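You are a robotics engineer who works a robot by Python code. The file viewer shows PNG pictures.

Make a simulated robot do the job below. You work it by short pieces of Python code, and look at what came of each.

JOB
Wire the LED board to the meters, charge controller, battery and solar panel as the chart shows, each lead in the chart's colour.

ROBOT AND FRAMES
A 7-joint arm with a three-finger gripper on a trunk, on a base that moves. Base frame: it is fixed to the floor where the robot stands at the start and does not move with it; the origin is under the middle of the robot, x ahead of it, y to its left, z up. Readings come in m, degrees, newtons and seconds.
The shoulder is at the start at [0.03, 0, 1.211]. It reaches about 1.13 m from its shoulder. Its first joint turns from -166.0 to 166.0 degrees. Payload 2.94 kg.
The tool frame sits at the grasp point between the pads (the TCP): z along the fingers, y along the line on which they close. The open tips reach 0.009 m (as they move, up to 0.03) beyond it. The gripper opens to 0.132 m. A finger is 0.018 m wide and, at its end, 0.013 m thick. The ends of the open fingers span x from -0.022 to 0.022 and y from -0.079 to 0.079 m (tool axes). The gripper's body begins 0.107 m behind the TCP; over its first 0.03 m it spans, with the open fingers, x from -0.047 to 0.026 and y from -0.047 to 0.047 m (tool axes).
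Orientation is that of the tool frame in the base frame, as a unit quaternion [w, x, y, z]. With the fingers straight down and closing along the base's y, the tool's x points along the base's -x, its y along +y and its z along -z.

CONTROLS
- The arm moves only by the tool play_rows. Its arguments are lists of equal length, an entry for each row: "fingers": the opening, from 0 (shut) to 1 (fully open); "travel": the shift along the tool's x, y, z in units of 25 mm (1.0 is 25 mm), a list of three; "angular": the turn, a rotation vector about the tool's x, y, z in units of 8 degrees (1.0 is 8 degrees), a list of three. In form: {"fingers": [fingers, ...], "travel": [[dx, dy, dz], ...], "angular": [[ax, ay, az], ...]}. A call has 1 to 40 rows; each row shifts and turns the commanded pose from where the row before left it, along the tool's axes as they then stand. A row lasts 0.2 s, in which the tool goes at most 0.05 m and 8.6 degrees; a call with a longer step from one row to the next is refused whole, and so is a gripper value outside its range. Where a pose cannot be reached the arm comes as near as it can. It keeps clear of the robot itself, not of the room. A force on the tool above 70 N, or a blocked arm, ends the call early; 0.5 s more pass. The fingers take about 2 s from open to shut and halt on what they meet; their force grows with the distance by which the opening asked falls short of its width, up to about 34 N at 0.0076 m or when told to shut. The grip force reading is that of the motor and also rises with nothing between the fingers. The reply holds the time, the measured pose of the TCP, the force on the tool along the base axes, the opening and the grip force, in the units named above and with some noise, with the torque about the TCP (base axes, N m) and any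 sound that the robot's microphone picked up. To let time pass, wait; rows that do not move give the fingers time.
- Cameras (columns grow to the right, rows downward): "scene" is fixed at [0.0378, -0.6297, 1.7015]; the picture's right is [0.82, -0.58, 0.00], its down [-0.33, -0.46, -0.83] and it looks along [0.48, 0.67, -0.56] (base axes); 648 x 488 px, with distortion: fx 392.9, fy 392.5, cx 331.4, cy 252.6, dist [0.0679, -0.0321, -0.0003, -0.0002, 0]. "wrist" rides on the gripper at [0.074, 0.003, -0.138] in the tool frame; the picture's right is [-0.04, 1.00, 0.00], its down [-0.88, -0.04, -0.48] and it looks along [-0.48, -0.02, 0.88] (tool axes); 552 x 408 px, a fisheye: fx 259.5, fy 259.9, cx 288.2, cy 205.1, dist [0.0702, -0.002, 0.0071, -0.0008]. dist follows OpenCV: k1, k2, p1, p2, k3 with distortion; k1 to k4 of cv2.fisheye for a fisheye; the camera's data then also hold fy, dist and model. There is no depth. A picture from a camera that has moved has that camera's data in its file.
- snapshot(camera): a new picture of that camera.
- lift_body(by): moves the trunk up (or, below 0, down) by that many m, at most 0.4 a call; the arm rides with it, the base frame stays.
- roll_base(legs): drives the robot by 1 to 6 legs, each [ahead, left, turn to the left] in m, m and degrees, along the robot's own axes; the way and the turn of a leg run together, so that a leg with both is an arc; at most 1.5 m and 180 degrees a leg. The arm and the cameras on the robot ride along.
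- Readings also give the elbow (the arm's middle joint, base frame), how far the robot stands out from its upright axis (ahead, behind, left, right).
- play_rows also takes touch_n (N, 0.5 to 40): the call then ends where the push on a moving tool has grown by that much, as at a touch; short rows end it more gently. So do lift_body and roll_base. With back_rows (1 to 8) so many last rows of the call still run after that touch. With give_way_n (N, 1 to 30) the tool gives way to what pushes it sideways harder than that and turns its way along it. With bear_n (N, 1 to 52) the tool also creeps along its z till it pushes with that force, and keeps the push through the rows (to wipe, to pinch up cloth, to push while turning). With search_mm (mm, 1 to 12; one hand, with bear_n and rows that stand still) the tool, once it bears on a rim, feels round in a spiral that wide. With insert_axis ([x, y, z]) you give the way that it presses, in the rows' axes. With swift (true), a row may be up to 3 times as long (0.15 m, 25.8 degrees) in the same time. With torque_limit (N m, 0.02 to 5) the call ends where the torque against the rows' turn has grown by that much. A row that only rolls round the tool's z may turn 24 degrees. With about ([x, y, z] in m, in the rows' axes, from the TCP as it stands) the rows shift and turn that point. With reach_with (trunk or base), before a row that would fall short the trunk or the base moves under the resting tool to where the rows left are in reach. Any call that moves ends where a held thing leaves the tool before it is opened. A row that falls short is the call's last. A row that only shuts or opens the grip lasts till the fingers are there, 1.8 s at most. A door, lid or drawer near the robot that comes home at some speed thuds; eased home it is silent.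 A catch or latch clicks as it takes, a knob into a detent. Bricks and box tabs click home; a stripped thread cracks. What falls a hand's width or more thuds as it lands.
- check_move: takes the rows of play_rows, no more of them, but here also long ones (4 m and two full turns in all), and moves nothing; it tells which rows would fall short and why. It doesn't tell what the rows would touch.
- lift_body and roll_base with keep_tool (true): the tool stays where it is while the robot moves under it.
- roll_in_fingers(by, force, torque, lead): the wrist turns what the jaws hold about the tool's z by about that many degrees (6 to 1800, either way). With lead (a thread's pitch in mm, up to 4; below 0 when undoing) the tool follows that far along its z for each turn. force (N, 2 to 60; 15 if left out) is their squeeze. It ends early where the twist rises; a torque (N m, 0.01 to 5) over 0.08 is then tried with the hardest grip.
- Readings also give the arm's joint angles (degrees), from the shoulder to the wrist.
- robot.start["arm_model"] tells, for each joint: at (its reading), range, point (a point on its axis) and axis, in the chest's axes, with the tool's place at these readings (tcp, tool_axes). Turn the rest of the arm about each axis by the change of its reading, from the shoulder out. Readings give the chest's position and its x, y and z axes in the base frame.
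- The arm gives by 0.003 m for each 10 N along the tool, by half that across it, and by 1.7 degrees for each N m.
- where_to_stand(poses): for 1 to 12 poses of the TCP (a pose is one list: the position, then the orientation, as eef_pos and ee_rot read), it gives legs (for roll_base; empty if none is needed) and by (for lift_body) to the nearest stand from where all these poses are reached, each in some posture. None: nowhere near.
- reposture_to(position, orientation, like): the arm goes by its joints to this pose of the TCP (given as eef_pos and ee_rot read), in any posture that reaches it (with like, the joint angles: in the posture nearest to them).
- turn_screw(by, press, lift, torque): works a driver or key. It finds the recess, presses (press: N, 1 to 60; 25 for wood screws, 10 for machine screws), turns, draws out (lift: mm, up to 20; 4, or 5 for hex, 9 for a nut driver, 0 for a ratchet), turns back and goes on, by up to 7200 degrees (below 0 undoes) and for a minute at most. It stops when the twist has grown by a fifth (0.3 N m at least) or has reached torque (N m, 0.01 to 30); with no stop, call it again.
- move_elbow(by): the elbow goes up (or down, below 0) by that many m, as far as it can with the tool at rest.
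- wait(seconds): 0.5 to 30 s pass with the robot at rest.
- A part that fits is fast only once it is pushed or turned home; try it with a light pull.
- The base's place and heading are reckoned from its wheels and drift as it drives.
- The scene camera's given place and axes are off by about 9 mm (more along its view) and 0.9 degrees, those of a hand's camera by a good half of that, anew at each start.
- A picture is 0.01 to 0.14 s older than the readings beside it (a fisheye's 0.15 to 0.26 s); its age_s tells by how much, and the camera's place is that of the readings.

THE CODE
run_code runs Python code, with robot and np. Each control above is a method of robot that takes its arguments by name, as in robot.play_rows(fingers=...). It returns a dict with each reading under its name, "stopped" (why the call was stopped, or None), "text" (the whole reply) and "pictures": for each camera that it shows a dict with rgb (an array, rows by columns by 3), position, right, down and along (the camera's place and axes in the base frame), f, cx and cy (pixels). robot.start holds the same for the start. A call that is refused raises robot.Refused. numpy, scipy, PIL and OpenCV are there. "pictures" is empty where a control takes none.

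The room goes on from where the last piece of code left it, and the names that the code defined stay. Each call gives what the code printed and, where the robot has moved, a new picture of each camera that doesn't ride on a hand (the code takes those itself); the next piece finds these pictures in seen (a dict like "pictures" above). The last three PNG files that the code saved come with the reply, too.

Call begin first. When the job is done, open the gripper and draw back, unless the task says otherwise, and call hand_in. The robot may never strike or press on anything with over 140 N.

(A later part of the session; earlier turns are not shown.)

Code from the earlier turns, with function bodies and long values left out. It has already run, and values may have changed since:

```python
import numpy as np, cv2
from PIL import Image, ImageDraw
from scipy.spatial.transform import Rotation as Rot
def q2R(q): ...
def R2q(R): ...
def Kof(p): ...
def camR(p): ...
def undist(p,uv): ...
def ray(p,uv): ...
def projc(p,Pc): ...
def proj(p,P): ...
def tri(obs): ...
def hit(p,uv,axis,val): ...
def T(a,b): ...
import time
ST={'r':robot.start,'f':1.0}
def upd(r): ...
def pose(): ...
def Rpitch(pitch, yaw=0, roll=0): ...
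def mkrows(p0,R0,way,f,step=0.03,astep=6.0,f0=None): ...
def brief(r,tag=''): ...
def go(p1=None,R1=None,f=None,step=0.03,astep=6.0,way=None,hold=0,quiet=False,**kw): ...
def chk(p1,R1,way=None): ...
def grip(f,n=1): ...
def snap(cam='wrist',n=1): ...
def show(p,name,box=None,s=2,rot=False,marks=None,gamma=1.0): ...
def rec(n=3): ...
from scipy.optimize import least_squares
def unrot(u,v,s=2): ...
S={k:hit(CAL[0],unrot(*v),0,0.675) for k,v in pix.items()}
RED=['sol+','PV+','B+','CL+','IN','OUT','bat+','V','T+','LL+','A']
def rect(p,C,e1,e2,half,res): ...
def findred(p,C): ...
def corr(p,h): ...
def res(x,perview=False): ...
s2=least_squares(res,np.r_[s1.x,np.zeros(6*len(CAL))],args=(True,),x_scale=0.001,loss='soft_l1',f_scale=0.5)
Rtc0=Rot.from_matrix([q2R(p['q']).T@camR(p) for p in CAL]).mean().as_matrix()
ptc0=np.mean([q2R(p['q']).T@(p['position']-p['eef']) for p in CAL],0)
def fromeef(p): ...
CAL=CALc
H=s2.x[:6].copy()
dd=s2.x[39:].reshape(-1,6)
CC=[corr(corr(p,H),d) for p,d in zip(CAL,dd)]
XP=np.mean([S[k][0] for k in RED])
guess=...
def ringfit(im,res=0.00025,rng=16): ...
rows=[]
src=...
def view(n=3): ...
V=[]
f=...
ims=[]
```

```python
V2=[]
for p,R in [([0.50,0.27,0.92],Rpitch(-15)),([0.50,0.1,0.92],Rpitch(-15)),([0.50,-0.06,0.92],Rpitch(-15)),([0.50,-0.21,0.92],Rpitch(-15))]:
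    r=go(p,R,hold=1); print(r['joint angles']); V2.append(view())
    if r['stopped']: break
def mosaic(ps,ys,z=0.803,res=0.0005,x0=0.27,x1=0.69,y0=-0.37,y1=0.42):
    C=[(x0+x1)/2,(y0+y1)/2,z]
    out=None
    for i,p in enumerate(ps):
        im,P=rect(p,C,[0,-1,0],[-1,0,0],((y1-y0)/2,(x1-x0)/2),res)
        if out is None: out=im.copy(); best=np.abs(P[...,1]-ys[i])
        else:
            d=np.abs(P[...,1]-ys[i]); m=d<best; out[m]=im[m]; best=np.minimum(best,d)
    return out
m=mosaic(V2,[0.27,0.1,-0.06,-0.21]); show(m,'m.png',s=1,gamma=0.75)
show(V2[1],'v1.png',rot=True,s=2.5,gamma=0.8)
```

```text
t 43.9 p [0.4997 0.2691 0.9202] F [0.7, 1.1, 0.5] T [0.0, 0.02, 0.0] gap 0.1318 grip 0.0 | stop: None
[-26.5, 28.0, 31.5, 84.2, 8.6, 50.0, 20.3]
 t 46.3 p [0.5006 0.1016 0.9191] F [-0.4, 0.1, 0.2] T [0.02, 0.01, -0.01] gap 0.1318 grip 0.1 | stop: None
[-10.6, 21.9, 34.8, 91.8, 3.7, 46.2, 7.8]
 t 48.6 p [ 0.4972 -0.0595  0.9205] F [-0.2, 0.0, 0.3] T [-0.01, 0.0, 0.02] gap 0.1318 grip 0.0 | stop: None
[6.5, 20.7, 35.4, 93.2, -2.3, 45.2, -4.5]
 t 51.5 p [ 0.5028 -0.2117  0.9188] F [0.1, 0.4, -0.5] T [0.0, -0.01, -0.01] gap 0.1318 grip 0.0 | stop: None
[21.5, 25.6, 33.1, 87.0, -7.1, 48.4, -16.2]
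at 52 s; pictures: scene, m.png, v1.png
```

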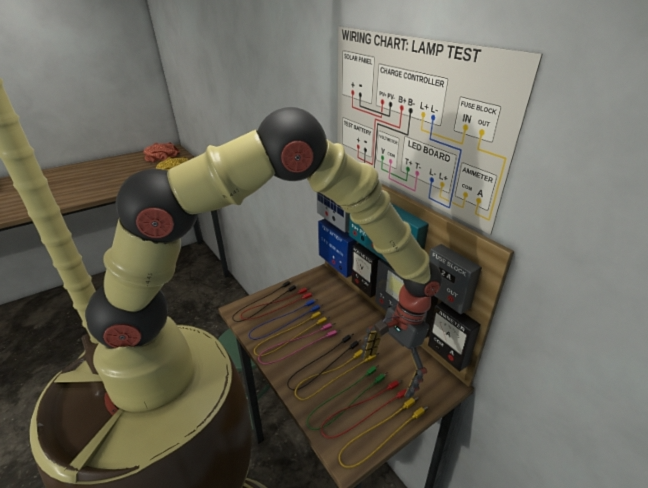

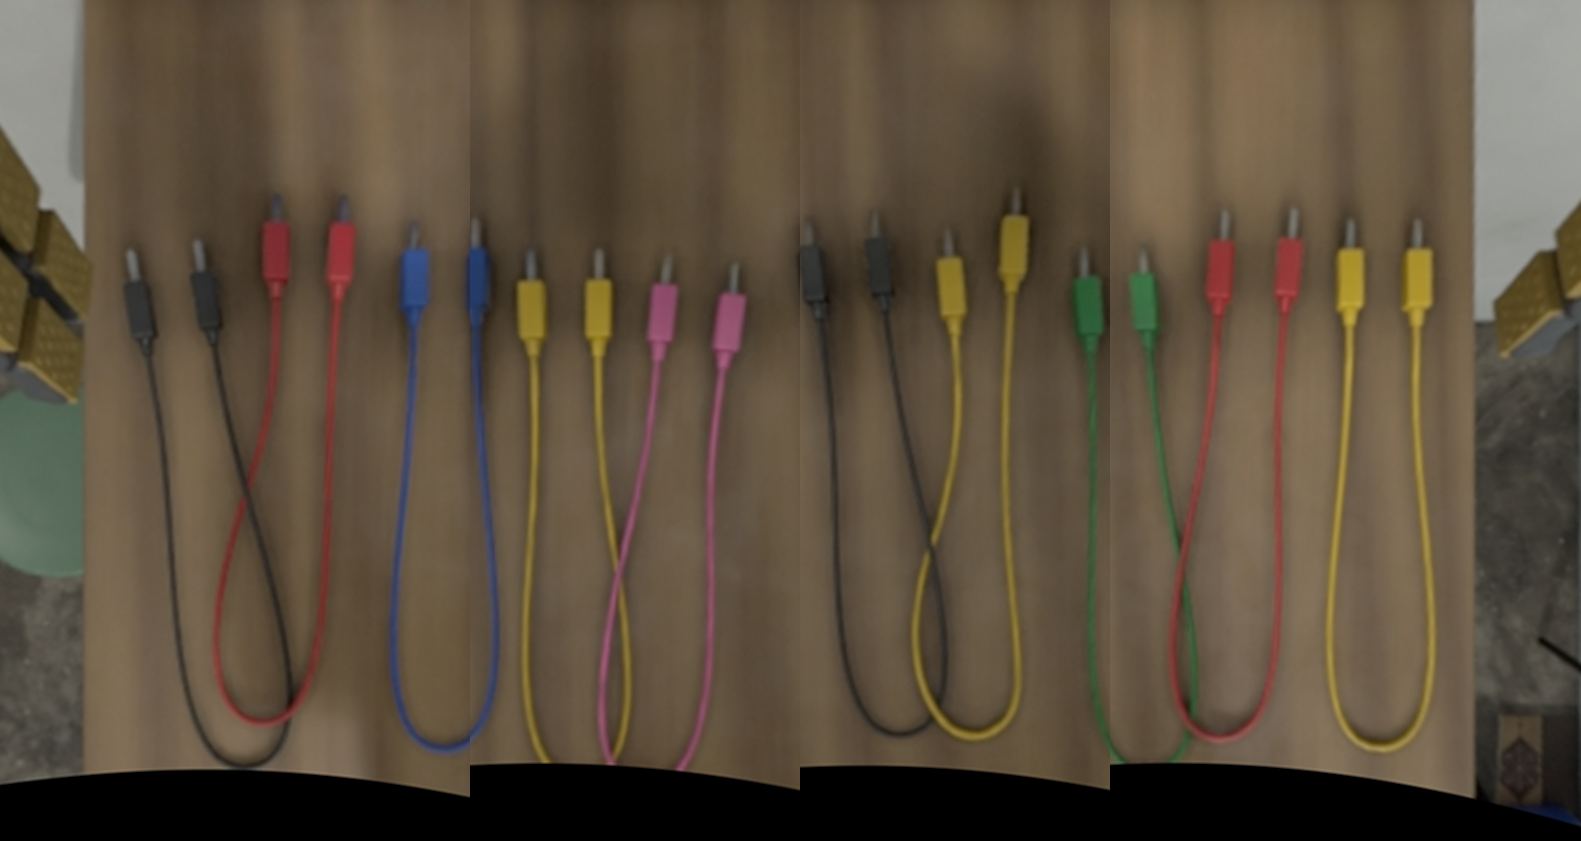

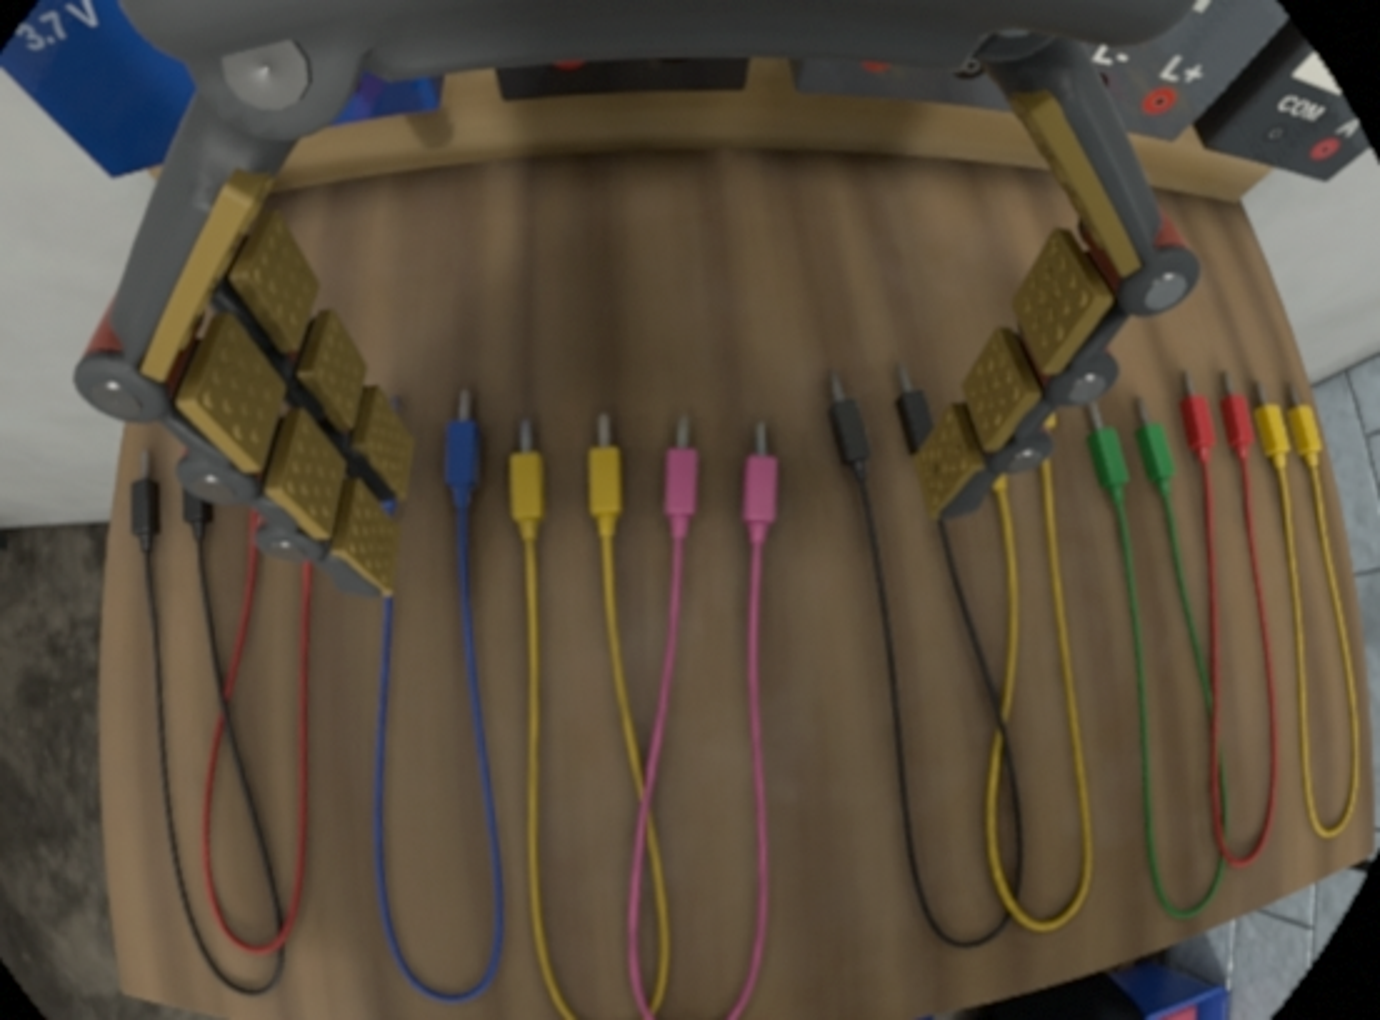

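```python
Rtc=Rtc0@Rot.from_rotvec(H[:3]).as_matrix(); ptc=ptc0+Rtc0@H[3:6]
print(Rtc,ptc)
def toolcam(p):
    q=dict(p); q['position']=ptc; q['right'],q['down'],q['along']=Rtc.T; return q
tc=toolcam(V2[0])
print('closed pair tip',hit(tc,np.array([592,326])/2,0,0.022),'thumb',hit(tc,np.array([543,366])/2,0,0.009))
print('open pair tip',hit(tc,unrot(390,594,2.5),0,0.022),'thumb',hit(tc,unrot(936,519,2.5),0,0.009))
r=go([0.605,0.03,0.86],Rpitch(11),f=0.092,hold=3)
r=upd(robot.wait(seconds=1)); brief(r)
pa=view(); show(pa,'a.png',(230,110,350,260),8,rot=True,gamma=0.7)
```

```text
[[-0.0539 -0.8828 -0.4666]
 [ 0.9985 -0.0496 -0.0217]
 [-0.004  -0.467   0.8842]] [ 0.0736  0.004  -0.1317]
closed pair tip [0.022  0.0066 0.0211] thumb [ 0.009  -0.0096  0.0222]
open pair tip [0.022  0.0635 0.003 ] thumb [ 0.009  -0.0679  0.0051]
 t 55.5 p [0.6052 0.03   0.8595] F [0.4, -1.3, 0.0] T [-0.04, -0.01, -0.01] gap 0.0121 grip 0.0 | stop: None
 t 56.5 p [0.6048 0.0291 0.8589] F [0.4, 0.6, 0.6] T [0.03, 0.01, 0.01] gap 0.0121 grip 0.0 | stop: None
at 57 s; pictures: scene, a.png
```

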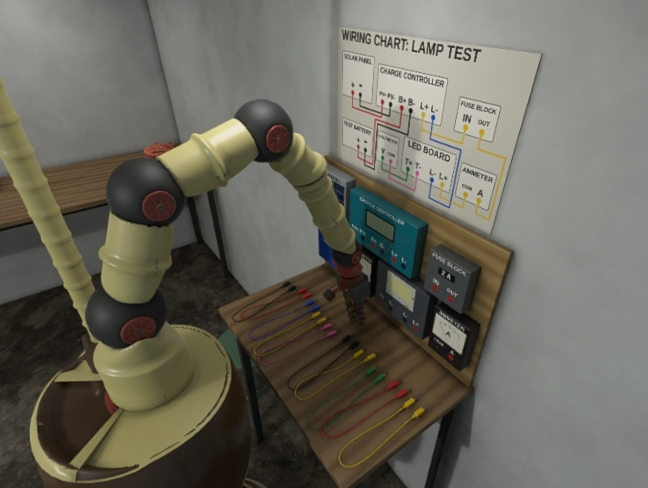

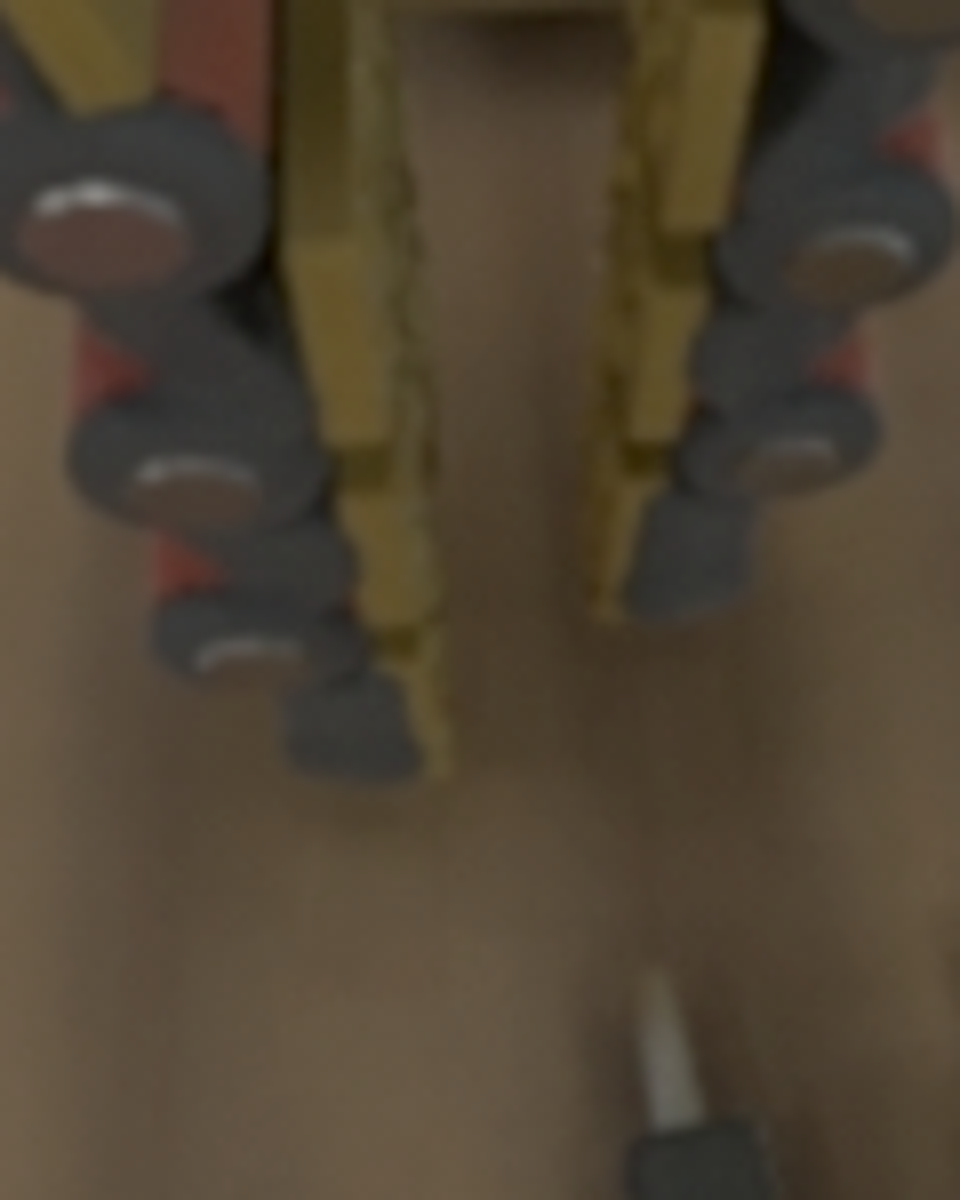

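```python
r=go([0.605,0.03,0.84],Rpitch(11))
r=go([0.605,0.03,0.818],Rpitch(11),step=0.001,touch_n=3)
print(r['text'])
r=upd(robot.wait(seconds=1)); brief(r)
pb=view()
r=go([0.605,0.03,0.86],Rpitch(11))
```

```text
t 57.6 p [0.6042 0.0325 0.8403] F [-0.4, -0.3, 0.7] T [-0.02, 0.0, -0.03] gap 0.0121 grip 0.0 | stop: None
 t 60.3 p [0.6048 0.0285 0.8318] F [-0.5, 0.4, -0.1] T [0.02, 0.03, 0.03] gap 0.0121 grip 0.1 | stop: stopped in row 11: the force on the tool changed by as much as was asked; the commanded pose now lies on the row's line, as far along as the tool got
t: 60.3
eef_pos: [0.6048, 0.0285, 0.8318]
ee_rot: [0.097, -0.001, 0.995, 0.001]
ft_force: [-0.5, 0.4, -0.1]
wrist_torque: [0.02, 0.03, 0.03]
finger_gap: 0.0121
grip_force: 0.1
joint angles: [-3.0, 25.5, 42.7, 88.8, -1.9, 11.6, 4.7]
elbow: [0.3499, 0.0153, 1.465]
joints allow a turn about the tool's z of: [170.0, -180.0]
trunk travel left (down, up): [-0.28, 0.26]
robot x, y, heading: [-0.0011, -0.0013, -0.1]
stands out: [0.632, 0.27, 0.276, 0.27]
chest position: [0.0056, 0.0005, 1.2157]
chest axes: [[1.0, 0.0, -0.0052], [0.0, 1.0, -0.0011], [0.0052, 0.0011, 1.0]]
stopped in row 11: the force on the tool changed by as much as was asked; the commanded pose now lies on the row's line, as far along as the tool got
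 t 61.3 p [0.6047 0.0287 0.8321] F [0.5, 0.1, -0.1] T [0.0, -0.03, -0.01] gap 0.0121 grip 0.0 | stop: None
 t 62.5 p [0.6027 0.0305 0.8593] F [0.6, 0.1, -1.1] T [-0.03, -0.02, 0.01] gap 0.0121 grip 0.0 | stop: None
at 62 s; pictures: scene
```

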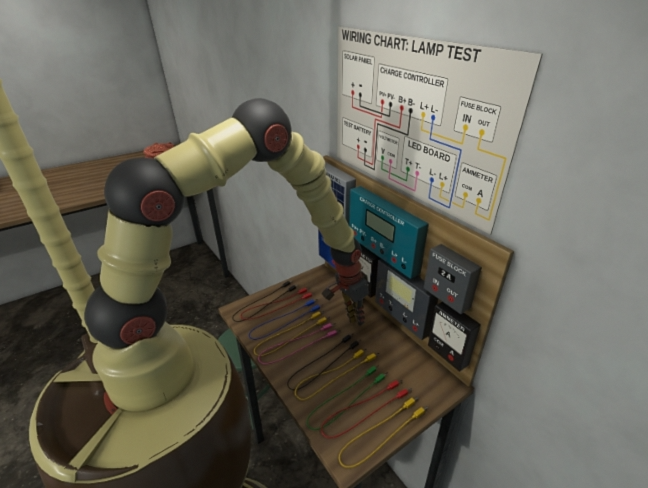

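```python
src=r'''
_res=0.00033; _n=30
_a,_b=np.meshgrid(np.arange(-_n,_n+1),np.arange(-_n,_n+1)); _rr=np.hypot(_a,_b)
_K=[]
for r0 in np.arange(0,_n-1,2.0):
    k=np.clip(1-np.abs(_rr-r0)/2.0,0,1)/np.maximum(_rr,6)
    _K.append(k.astype(np.float32))
_KS=np.sum(_K,0)
def findsock(p,C,rng=0.005):
    m=int(rng/_res)
    im,P=rect(p,C,[0,-1,0],[0,0,-1],((_n+m)*_res,(_n+m)*_res),_res)
    f=im.astype(np.float32); f=f-f.mean((0,1))
    W=_KS.sum(); ex=0;tot=0
    for c in range(3):
        g=np.ascontiguousarray(f[...,c])
        s=cv2.matchTemplate(g,_KS,cv2.TM_CCORR); s2=cv2.matchTemplate(g*g,_KS,cv2.TM_CCORR)
        tot=tot+s2-s*s/W
        e=-s*s/W
        for k in _K: e=e+cv2.matchTemplate(g,k,cv2.TM_CCORR)**2/k.sum()
        ex=ex+e
    sc=ex/(tot+W*4); j,i=np.unravel_index(sc.argmax(),sc.shape)
    if i in(0,2*m) or j in (0,2*m): return None,0
    di=0.5*(sc[j,i-1]-sc[j,i+1])/(sc[j,i-1]-2*sc[j,i]+sc[j,i+1]); dj=0.5*(sc[j-1,i]-sc[j+1,i])/(sc[j-1,i]-2*sc[j,i]+sc[j+1,i])
    return np.array(C)+np.array([0,-(i+di-m)*_res,-(j+dj-m)*_res]),float(sc[j,i])
USED=set()
def fix(p,verbose=False,thr=0.72):
    obs=[]
    for k,C in S.items():
        if k in USED: continue
        uv=proj(p,C)[0]; d=C-p['position']
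        if not(8<uv[0]<544 and 8<uv[1]<400) or d@p['along']<0.3*np.linalg.norm(d) or np.linalg.norm(d)>0.42: continue
        X,sc=findsock(p,C)
        if X is not None and sc>thr: obs.append((k,proj(p,X)[0],sc,X-C))
    def f(h):
        q=corr(p,h); o=[(proj(q,S[k])[0]-uv)/0.15 for k,uv,_,_ in obs]
        return np.r_[np.ravel(o),h/np.array([.003]*3+[.001]*3)]
    if not obs: 
        q=dict(p); q['nfix']=0; return q
    s=least_squares(f,np.zeros(6),x_scale=0.001,loss='soft_l1',f_scale=1.5)
    q=corr(p,s.x); q['nfix']=len(obs); q['seen']={o[0]:o[1] for o in obs}
    if verbose: print('fix',[(o[0],round(o[2],2)) for o in obs],'res px',np.round(np.abs(s.fun[:-6]).max()*.15,2),'d deg',np.degrees(s.x[:3]).round(2),'mm',(s.x[3:]*1000).round(1))
    return q
def toolof(p):
    R=camR(p)@Rtc.T; return p['position']-R@ptc,R
def rel(d,f=None,step=0.03,hold=0,Rt=None,**kw):
    # shift by d (base axes) from the commanded pose
    p0,R0=pose(); return go(p0+np.array(d),R0 if Rt is None else Rt,f=f,step=step,hold=hold,**kw)
def eul(R,R0): return np.degrees(Rot.from_matrix(R@R0.T).as_rotvec())
'''
open('h3.py','w').write(src); exec(src)
go([0.6,0.03,0.93],Rpitch(11))
cum=np.zeros(3)
for d in [[0,0,0],[0.002,0,0],[0,0.002,0],[0,0,0.002],[0,-0.001,0],[0,0,-0.001],[0.02,0,0],[0,-0.05,0],[-0.022,0.049,-0.001]]:
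    if np.any(d): rel(d,quiet=True)
    cum+=d
    t0=time.time(); p=view(1); q=fix(p,True); pt,Rt=toolof(q)
    print('   vis',(pt-cum),'eef',p['eef']-cum,'cam',toolof(p)[0]-cum,eul(Rt,Rpitch(11)).round(2),round(time.time()-t0,1))
```

```text
t 63.5 p [0.6013 0.0307 0.9312] F [0.2, 0.0, -0.8] T [0.0, 0.0, 0.02] gap 0.0121 grip 0.0 | stop: None
fix [('bat+', 0.88), ('bat-', 0.89), ('V', 0.9), ('LL-', 0.86), ('LL+', 0.88), ('ACOM', 0.88), ('A', 0.83)] res px 0.23 d deg [-0.02  0.07 -0.  ] mm [-0.5  0.4  1.3]
   vis [0.6018 0.0306 0.9306] eef [0.6007 0.0318 0.9309] cam [0.6006 0.031  0.9313] [ 0.02 -0.09  0.13] 2.2
fix [('bat+', 0.89), ('bat-', 0.88), ('V', 0.88), ('LL-', 0.87), ('LL+', 0.87), ('ACOM', 0.9), ('A', 0.85)] res px 0.26 d deg [-0.03  0.03 -0.04] mm [-1.1  0.4  0.7]
   vis [0.6018 0.03   0.9305] eef [0.6019 0.03   0.9303] cam [0.601  0.0311 0.9307] [ 0.01 -0.11  0.12] 2.1
fix [('bat+', 0.87), ('bat-', 0.88), ('V', 0.89), ('LL-', 0.84), ('LL+', 0.87), ('ACOM', 0.9), ('A', 0.86)] res px 0.3 d deg [-0.04 -0.02  0.06] mm [-0.3  0.4  0. ]
   vis [0.6021 0.0294 0.9311] eef [0.6044 0.0304 0.9315] cam [0.6017 0.0298 0.9308] [0.02 0.04 0.14] 2.2
fix [('bat+', 0.9), ('bat-', 0.9), ('V', 0.89), ('T-', 0.79), ('LL-', 0.87), ('LL+', 0.88), ('ACOM', 0.85), ('A', 0.83)] res px 0.21 d deg [ 0.04  0.06 -0.02] mm [-2.1 -0.2  0.5]
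   vis [0.6023 0.0302 0.9309] eef [0.6011 0.03   0.9313] cam [0.6023 0.032  0.9315] [0.04 0.02 0.15] 2.2
fix [('bat+', 0.9), ('bat-', 0.89), ('V', 0.89), ('T-', 0.75), ('LL-', 0.86), ('LL+', 0.88), ('ACOM', 0.85), ('A', 0.83)] res px 0.25 d deg [ 0.05  0.15 -0.13] mm [-0.6 -0.2  0.9]
   vis [0.6013 0.0303 0.9308] eef [0.6013 0.0312 0.9303] cam [0.6011 0.0305 0.9317] [0.05 0.08 0.15] 2.3
fix [('bat+', 0.89), ('bat-', 0.9), ('V', 0.9), ('T-', 0.72), ('LL-', 0.87), ('LL+', 0.88), ('ACOM', 0.89), ('A', 0.83)] res px 0.29 d deg [ 0.06  0.02 -0.06] mm [-1.3 -0.5 -0.1]
   vis [0.6019 0.0298 0.9305] eef [0.6022 0.0308 0.9304] cam [0.6025 0.031  0.9309] [0.02 0.08 0.13] 2.2
fix [('bat+', 0.88), ('bat-', 0.89), ('V', 0.88), ('T-', 0.8), ('LL-', 0.86), ('LL+', 0.85), ('ACOM', 0.84), ('A', 0.81)] res px 0.25 d deg [0.02 0.03 0.01] mm [-0.5 -0.   1.3]
   vis [0.601  0.0301 0.9308] eef [0.6016 0.0301 0.9301] cam [0.6003 0.0306 0.9319] [0.05 0.02 0.16] 2.1
fix [('bat-', 0.83), ('V', 0.87), ('VCOM', 0.89), ('LL-', 0.87), ('LL+', 0.88), ('ACOM', 0.86), ('A', 0.84)] res px 0.21 d deg [0.08 0.03 0.01] mm [-0.8 -0.7  0.4]
   vis [0.6023 0.0302 0.9293] eef [0.6028 0.0308 0.9308] cam [0.6029 0.0309 0.9302] [ 0.03 -0.03  0.12] 2.1
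fix [('bat+', 0.89), ('bat-', 0.91), ('V', 0.9), ('LL-', 0.86), ('LL+', 0.88), ('ACOM', 0.89), ('A', 0.84)] res px 0.25 d deg [ 0.09 -0.02  0.02] mm [-1.3 -0.8  0.1]
   vis [0.6027 0.0285 0.9314] eef [0.6019 0.0301 0.9306] cam [0.6035 0.0298 0.9321] [0.01 0.09 0.11] 2.2
at 74 s; pictures: scene
```

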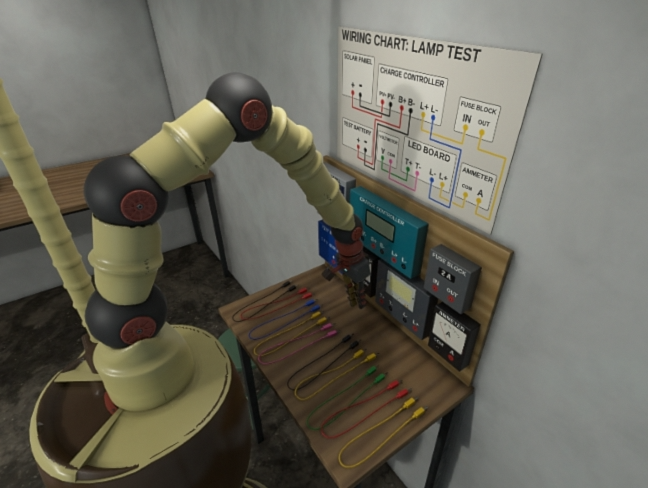

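```python
src=r'''
from scipy.special import ndtr
DIM=dict(L=0.027,W=0.012,Hh=0.012,pin=0.016,rel=0.008)
ZT=0.800
def hull_sd(uv,G):
    h=cv2.convexHull(uv.astype(np.float32),returnPoints=False).ravel(); P=uv[h]
    e=np.roll(P,-1,0)-P; n=np.c_[e[:,1],-e[:,0]]; n/=np.linalg.norm(n,axis=1)[:,None]+1e-12
    if ((P.mean(0)-P[0])@n[0])>0: n=-n
    return (G@n.T-(P*n).sum(1)).max(1)
_ang=np.arange(10)*np.pi/5
def ring(x,r): return np.c_[np.full(10,x),r*np.cos(_ang),r*np.sin(_ang)]
def parts(D=None):
    D=D or DIM; l,w,h=D['L']/2,D['W']/2,D['Hh']/2
    box=np.array([[a,b,c] for a in(-l,l) for b in(-w,w) for c in(-h,h)])
    return dict(box=box,top=box[box[:,2]>0],rear=box[box[:,0]<0],rel=np.r_[ring(-l,0.0036),ring(-l-D['rel'],0.0026)],
                wire=np.r_[ring(-l-D['rel'],0.0016),ring(-l-D['rel']-0.012,0.0016)],
                pin=np.r_[ring(l,0.002),ring(l+D['pin']-0.004,0.002),ring(l+D['pin'],0.0011)])
def layers(p,C,R,G,D=None,sig=0.8):
    sd={k:hull_sd(proj(p,C+v@R.T),G) for k,v in parts(D).items()}
    m={k:ndtr(-v/sig) for k,v in sd.items()}
    rearvis=((p['position']-C)@R[:,0])<-0.0135
    relm=np.maximum(m['rel'],m['wire'])*(1-m['top'])
    side=np.clip(m['box']-m['top'],0,1)*(1-relm)
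    rear=side*m['rear'] if rearvis else side*0
    pin=m['pin']*(1-m['box'])
    bg=np.clip(1-m['top']-side-relm-pin,0,1)
    return sd,dict(top=m['top'],side=side-rear,rear=rear,rel=relm,pin=pin,bg=bg)
def region(p,C,R,mar=5,D=None):
    uv=np.vstack([proj(p,C+v@R.T) for k,v in parts(D).items() if k!='wire'])
    x0,y0=np.maximum(np.floor(uv.min(0)-mar),0).astype(int); x1,y1=np.minimum(np.ceil(uv.max(0)+mar),[551,407]).astype(int)
    a,b=np.meshgrid(np.arange(x0,x1+1),np.arange(y0,y1+1)); G=np.c_[a.ravel(),b.ravel()].astype(float)
    sd,_=layers(p,C,R,G,D); k=np.minimum(np.minimum(sd['box'],sd['pin']),sd['rel']+2)<mar
    return G[k]
def plugres(p,C,R,G,D=None):
    Y=p['rgb'][G[:,1].astype(int),G[:,0].astype(int)].astype(float)
    sd,L=layers(p,C,R,G,D); g=(G-G.mean(0))/20
    A=np.c_[L['top'],L['side'],L['rear'],L['rel'],L['pin'],L['bg'],L['bg']*g[:,0],L['bg']*g[:,1],L['bg']*np.exp(-np.maximum(sd['box'],0)/6),L['bg']*g[:,1]**2]
    co=np.linalg.solve(A.T@A+1e-2*np.eye(A.shape[1]),A.T@Y)
    return (A@co-Y).ravel()
def Rz(a): return Rot.from_euler('z',a,degrees=True).as_matrix()
def fittable(p,x,y,yaw,coarse=True):
    z=ZT+DIM['Hh']/2
    v=np.array([x,y,yaw],float)
    if coarse:
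        G=region(p,np.array([x,y,z]),Rz(yaw),9); best=None
        for dx in(-.004,-.002,0,.002,.004):
            for dy in(-.003,-.0015,0,.0015,.003):
                c=(plugres(p,np.array([x+dx,y+dy,z]),Rz(yaw),G)**2).sum()
                if best is None or c<best[0]: best=(c,dx,dy)
        v[:2]+=best[1:]
    for mar in(6,4):
        G=region(p,np.array([v[0],v[1],z]),Rz(v[2]),mar); v0=v.copy(); sc=np.array([.001,.001,2.])
        s=least_squares(lambda d:plugres(p,np.array([v0[0]+d[0]*.001,v0[1]+d[1]*.001,z]),Rz(v0[2]+2*d[2]),G),np.zeros(3),diff_step=None,jac='2-point',loss='soft_l1',f_scale=6,max_nfev=30)
        v=v0+s.x*sc
    return v,float(np.sqrt(np.mean(s.fun**2)))
def overlay(p,C,R,s=8,half=(45,60),gamma=0.7,extra=None):
    c=proj(p,C)[0].round(); box=(c[0]-half[0],c[1]-half[1],c[0]+half[0],c[1]+half[1])
    I=show(p,None,box,s,gamma=gamma); d=ImageDraw.Draw(I)
    T=lambda uv:((uv-box[:2]+.5)*s-.5)
    for k in('box','top','pin','rel'):
        uv=T(proj(p,C+parts()[k]@R.T)); h=cv2.convexHull(uv.astype(np.float32)).reshape(-1,2)
        d.line([tuple(x) for x in h]+[tuple(h[0])],fill=(0,255,255))
    if extra is not None:
        for u,v in T(proj(p,extra)): d.line([u-6,v,u+6,v],fill=(255,255,255)); d.line([u,v-6,u,v+6],fill=(255,255,255))
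    return np.array(I.rotate(180))
def save(ims,name='m.png'): Image.fromarray(np.hstack(ims)).save(name)
'''
open('h4.py','w').write(src); exec(src)
VF=[fix(p,True) for p in V]
for (x,y,yaw) in [(0.527,0.056,-7),(0.532,0.089,-5),(0.534,0.121,0)]:
    for p in VF: print(fittable(p,x,y,yaw))
    v,_=fittable(VF[0],x,y,yaw); Gs=[region(p,np.array([v[0],v[1],0.806]),Rz(v[2]),4) for p in VF]
    def f(d):
        D=dict(L=.027+d[4]*.001,W=.012+d[5]*.001,Hh=.012+d[6]*.001,pin=.016+d[7]*.001,rel=.008)
        return np.concatenate([plugres(p,np.array([v[0]+d[0]*.001,v[1]+d[1]*.001,.806+d[2]*.001]),Rz(v[2]+d[3]),G,D) for p,G in zip(VF,Gs)])
    s=least_squares(f,np.zeros(8),loss='soft_l1',f_scale=6); print('  dims',s.x.round(2))
save([overlay(p,np.array([v[0],v[1],0.806]),Rz(v[2]),half=(30,55)) for p in VF])
```

```text
fix [('V', 0.87), ('VCOM', 0.82), ('T+', 0.91), ('T-', 0.82), ('LL-', 0.85), ('ACOM', 0.9), ('A', 0.8)] res px 0.14 d deg [-0.04  0.05 -0.1 ] mm [-0.1  0.2 -0.3]
fix [('bat-', 0.88), ('VCOM', 0.85), ('T+', 0.91), ('T-', 0.81), ('LL-', 0.86), ('ACOM', 0.89), ('A', 0.84)] res px 0.29 d deg [-0.01  0.12  0.04] mm [-1.2  0.3  0.1]
fix [('bat-', 0.91), ('V', 0.93), ('VCOM', 0.88), ('T+', 0.92), ('T-', 0.83), ('LL+', 0.89), ('ACOM', 0.89)] res px 0.29 d deg [-0.06  0.06 -0.2 ] mm [-0.8  0.3 -0.4]
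(array([ 0.5272,  0.0557, -7.4151]), 4.417716474006426)
(array([ 0.5273,  0.0558, -7.484 ]), 6.041553308751012)
(array([ 0.5277,  0.0559, -7.2565]), 4.372942578331803)
  dims [ 0.06  0.08  1.26 -0.22 -0.04 -0.89 -3.09  0.05]
(array([ 0.5317,  0.0884, -5.5714]), 4.82282243310726)
(array([ 0.5318,  0.0886, -5.7129]), 6.6790255194886265)
(array([ 0.5326,  0.0886, -5.6569]), 3.6108463192084366)
  dims [ 0.26  0.19  1.49  0.1   0.03 -0.74 -3.95 -1.21]
(array([ 0.5338,  0.1199, -0.5863]), 5.02864054900726)
(array([0.5339, 0.1198, 0.5635]), 8.267241234201297)
(array([ 0.5346,  0.1199, -0.7391]), 4.751756280622804)
  dims [ 0.15 -0.02  1.7   0.2   0.33 -0.54 -4.34  0.06]
at 74 s; pictures: m.png
```

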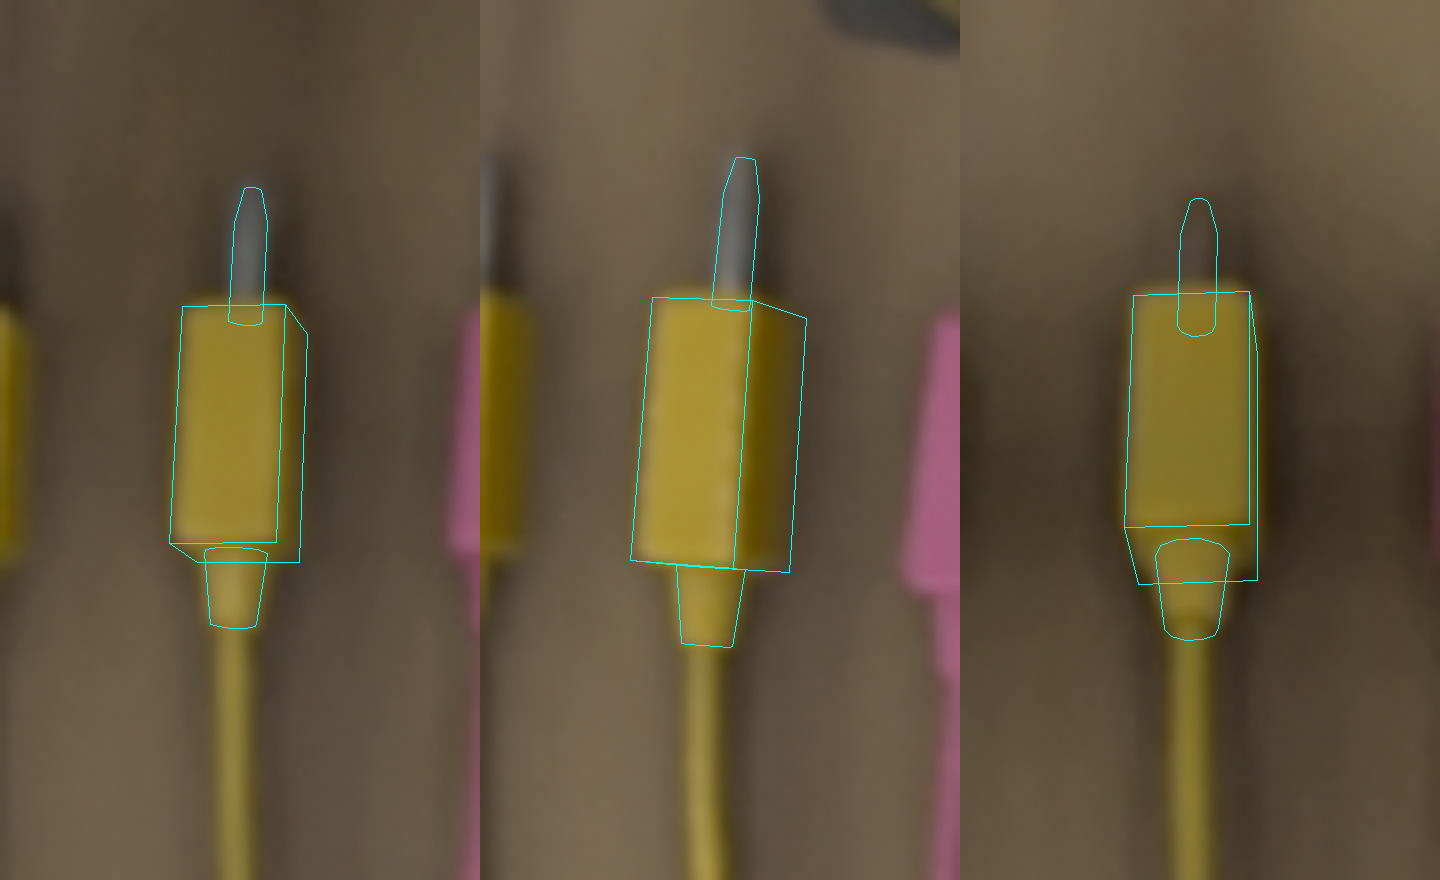

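```python
src=r'''
DIM['L']=0.028; DIM['pin']=0.0155
PITCH=11; UC=0.005; ZTIP=0.027
def fo(g): return float(np.clip(g/0.132,0,1))
def look(n=2,verbose=False):
    p=fix(view(n),verbose); p['tp'],p['tR']=toolof(p); return p
def hover(x,y,yaw,gap=0.019,z=0.872,fw=0.025):
    d=Rz(yaw)[:,0]
    r=go(np.array([x,y,z])+fw*d,Rpitch(PITCH,yaw),f=fo(gap),quiet=True,hold=1)
    p=look(3); v,e=fittable(p,x,y,yaw); print('plug',v,'rms',round(e,1),'nfix',p['nfix'])
    ST['plug']=v; ST['pv']=p
    return overlay(p,np.array([v[0],v[1],0.806]),Rz(v[2]),s=6)
def grasp_pose(v,uc=None):
    R=Rpitch(PITCH,v[2]); C=np.array([v[0],v[1],0.806])
    return C-(UC if uc is None else uc)*Rz(v[2])[:,0]-ZTIP*R[:,2],R
def pregrasp(uc=None):
    v=ST['plug']; T,R=grasp_pose(v,uc)
    rel(T+[0,0,0.015]-ST['pv']['tp'],Rt=R,step=0.015,quiet=True,hold=1)
    p=look(2); C=np.array([v[0],v[1],0.806]); ST['pv']=p
    print('pregrasp err mm',((p['tp']-T-[0,0,0.015])*1000).round(1),'nfix',p['nfix'])
    return overlay(p,C,Rz(v[2]),s=6)
def descend(uc=None):
    v=ST['plug']; T,R=grasp_pose(v,uc); e=T+[0,0,0.015]-ST['pv']['tp']
    if np.linalg.norm(e[:2])>0.0007 and ST['pv']['nfix']>=3: rel([e[0],e[1],0],quiet=True)
    r=rel([0,0,e[2]-0.018],step=0.0012,touch_n=3,quiet=True)
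    p=look(2); ST['pv']=p
    print('down err mm',((p['tp']-T)*1000).round(1),'eef z',p['eef'][2])
    return overlay(p,np.array([v[0],v[1],0.806]),Rz(v[2]),s=6)
'''
open('h5.py','w').write(src); exec(src)
go([0.58,0.08,0.90],Rpitch(11),f=fo(0.019))
a=hover(0.5318,0.0885,-5.6); b=pregrasp(); save([a,b])
```

```text
t 74.5 p [0.5804 0.0816 0.8997] F [0.4, -0.6, 0.5] T [0.03, 0.0, 0.0] gap 0.0191 grip 0.0 | stop: None
plug [ 0.5322  0.0886 -5.594 ] rms 4.7 nfix 6
pregrasp err mm [ 0.8 -0.   0.8] nfix 5
at 78 s; pictures: scene, m.png
```

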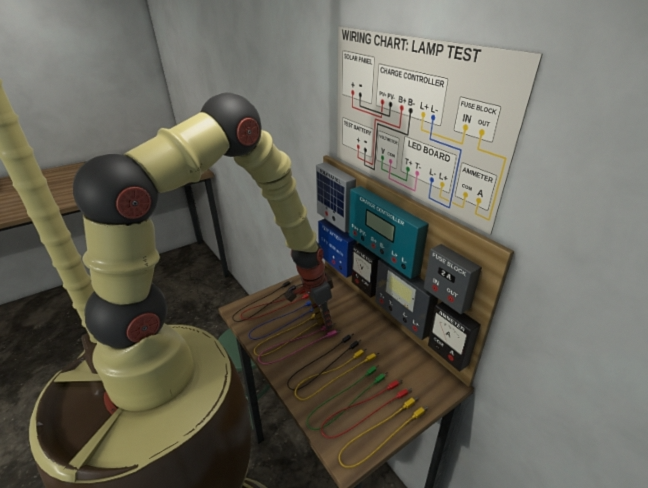

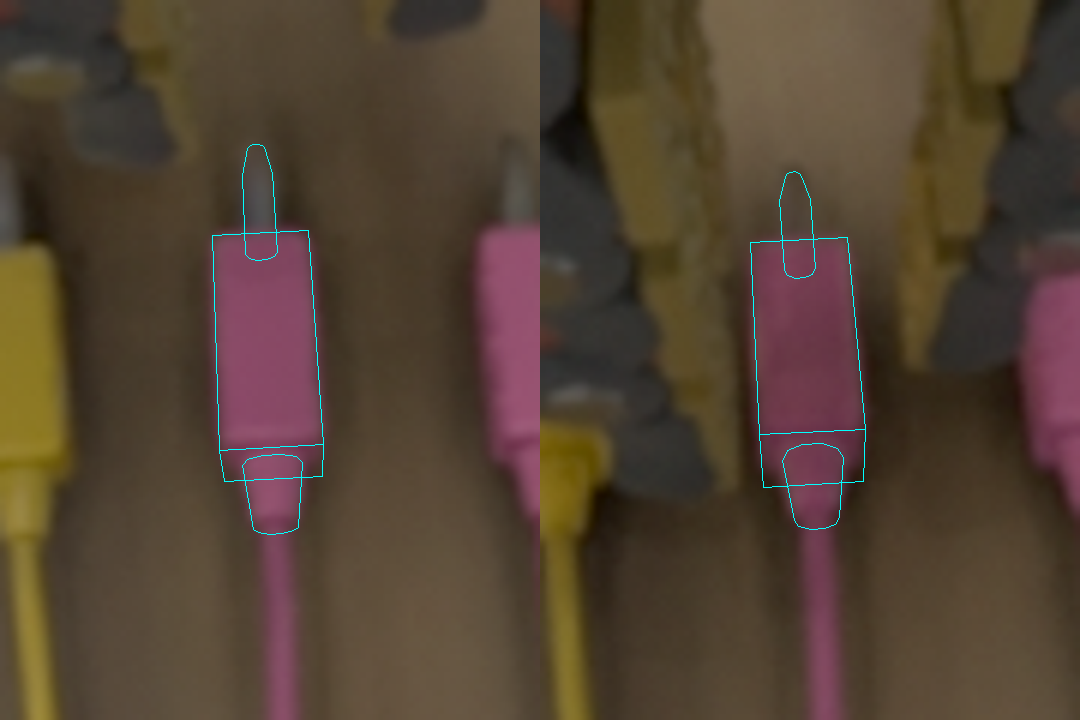

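```python
src=r'''
YOFF=-0.0012
def grasp_pose(v,uc=None):
    R=Rpitch(PITCH,v[2]); C=np.array([v[0],v[1],0.806])
    return C-(UC if uc is None else uc)*Rz(v[2])[:,0]-ZTIP*R[:,2]-YOFF*R[:,1],R
'''
open('h5.py','a').write(src); exec(src)
a=descend()
r=grip(0.0,3)
p=look(2); v=ST['plug']; C=np.array([v[0],v[1],0.806])
b=overlay(p,C,Rz(v[2]),s=6)
Cin=p['tR'].T@(C-p['tp']); Rin=p['tR'].T@Rz(v[2]); print(Cin)
r=rel([0,0,0.03],step=0.01)
p=look(2)
c=overlay(toolcam(p),Cin,Rin,s=6)
save([a,b,c])
```

```text
t 81.8 p [0.5236 0.0914 0.8322] F [-0.6, 0.1, 2.2] T [0.01, 0.04, 0.02] gap 0.0191 grip 0.1 | stop: stopped in row 15: the force on the tool changed by as much as was asked; the commanded pose now lies on the row's line, as far along as the tool got
down err mm [ 1.9  0.6 -0.1] eef z 0.8323
grip t 83.7 p [0.5237 0.0913 0.8317] F [0.8, -1.3, -0.7] T [-0.02, 0.01, 0.01] gap 0.012 grip 34.8 | stop: None
[-0.0031 -0.0022  0.0274]
 t 85.2 p [0.5223 0.0922 0.8642] F [0.6, -0.9, 0.9] T [-0.01, 0.03, -0.03] gap 0.012 grip 34.2 | stop: None
at 86 s; pictures: scene, m.png
```

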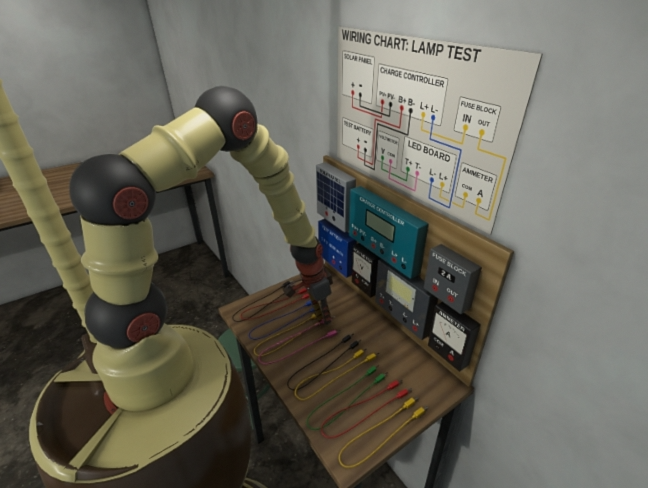

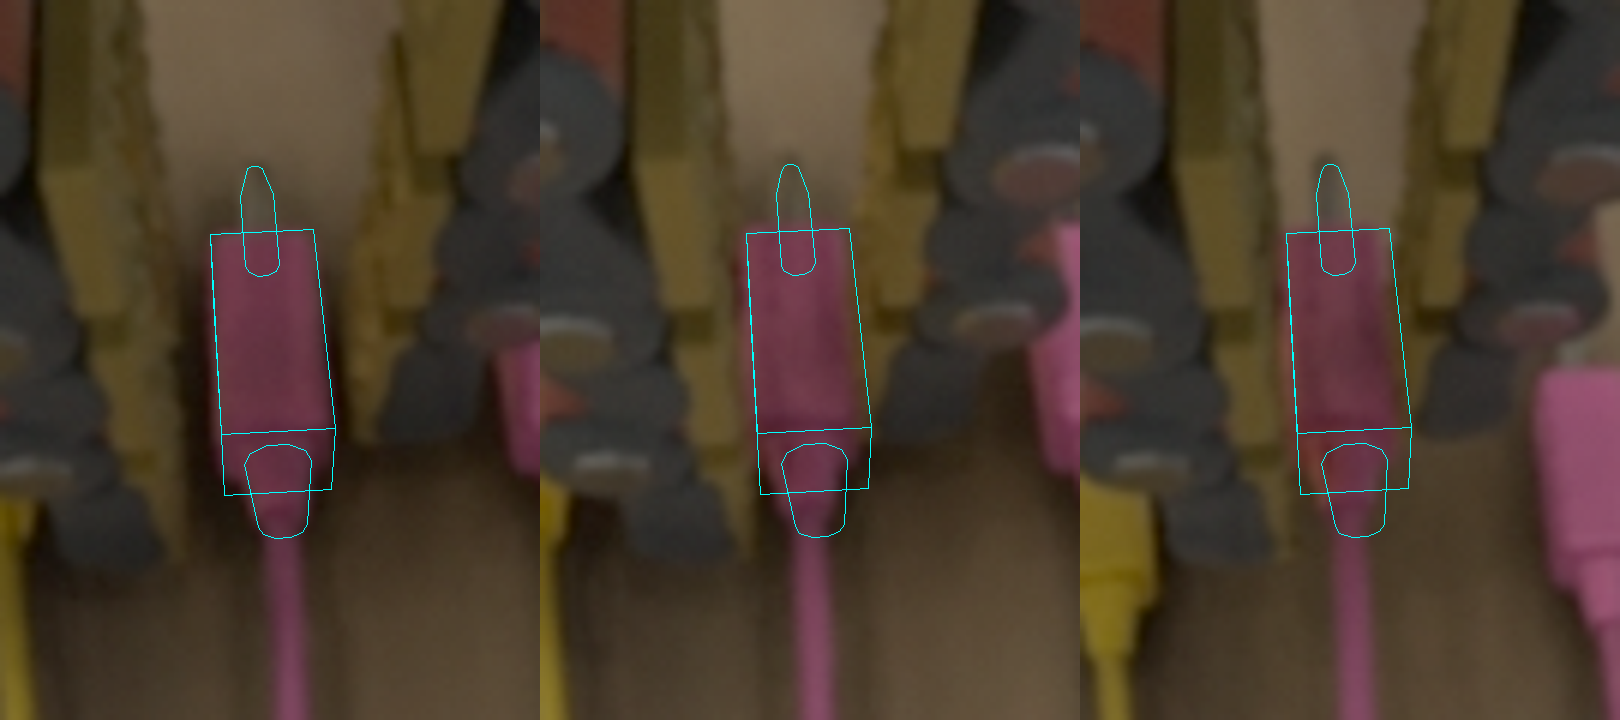

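```python
src=r'''
TIPL=0.0295
def setheld(Cin,Rin=None):
    ST['Cin']=np.array(Cin,float); ST['Rin']=Rpitch(PITCH).T.copy() if Rin is None else Rin
def tipin(): return ST['Cin']+TIPL*ST['Rin'][:,0]
def front_pose(k,d):
    R=Rpitch(PITCH); return S[k]-[d,0,0]-R@tipin(),R
def heldview(p,k=None,s=7,half=(50,62)):
    C=p['tp']+p['tR']@ST['Cin']; R=p['tR']@ST['Rin']
    return overlay(p,C,R,s=s,half=half,extra=None if k is None else S[k])
'''
open('h5.py','a').write(src); exec(src)
setheld([-0.0031,-0.0015,0.0274])
T,R=front_pose('VCOM',0.012)
r=go(way=[(T+[-0.06,0,0],R),(T,R)],step=0.015,hold=1); print(r['joint angles'])
p=look(3,True); print('err',(p['tp']-T)*1000, eul(p['tR'],R))
save([heldview(p,'VCOM')]); show(p,'w.png',rot=True,gamma=0.8)
```

```text
t 88.3 p [0.6276 0.086  0.9265] F [0.1, 0.1, 0.8] T [-0.01, -0.02, -0.01] gap 0.012 grip 33.9 | stop: None
[-8.8, 19.3, 37.5, 89.9, -4.2, 21.8, 12.3]
fix [('bat+', 0.9), ('bat-', 0.86), ('T+', 0.88), ('T-', 0.82), ('LL-', 0.82), ('LL+', 0.8), ('ACOM', 0.81)] res px 0.19 d deg [-0.01  0.09  0.02] mm [-0.   0.2 -0.1]
err [ 0.4989 -1.0929 -0.9108] [ 0.1784 -0.3006  0.3361]
at 89 s; pictures: scene, m.png, w.png
```

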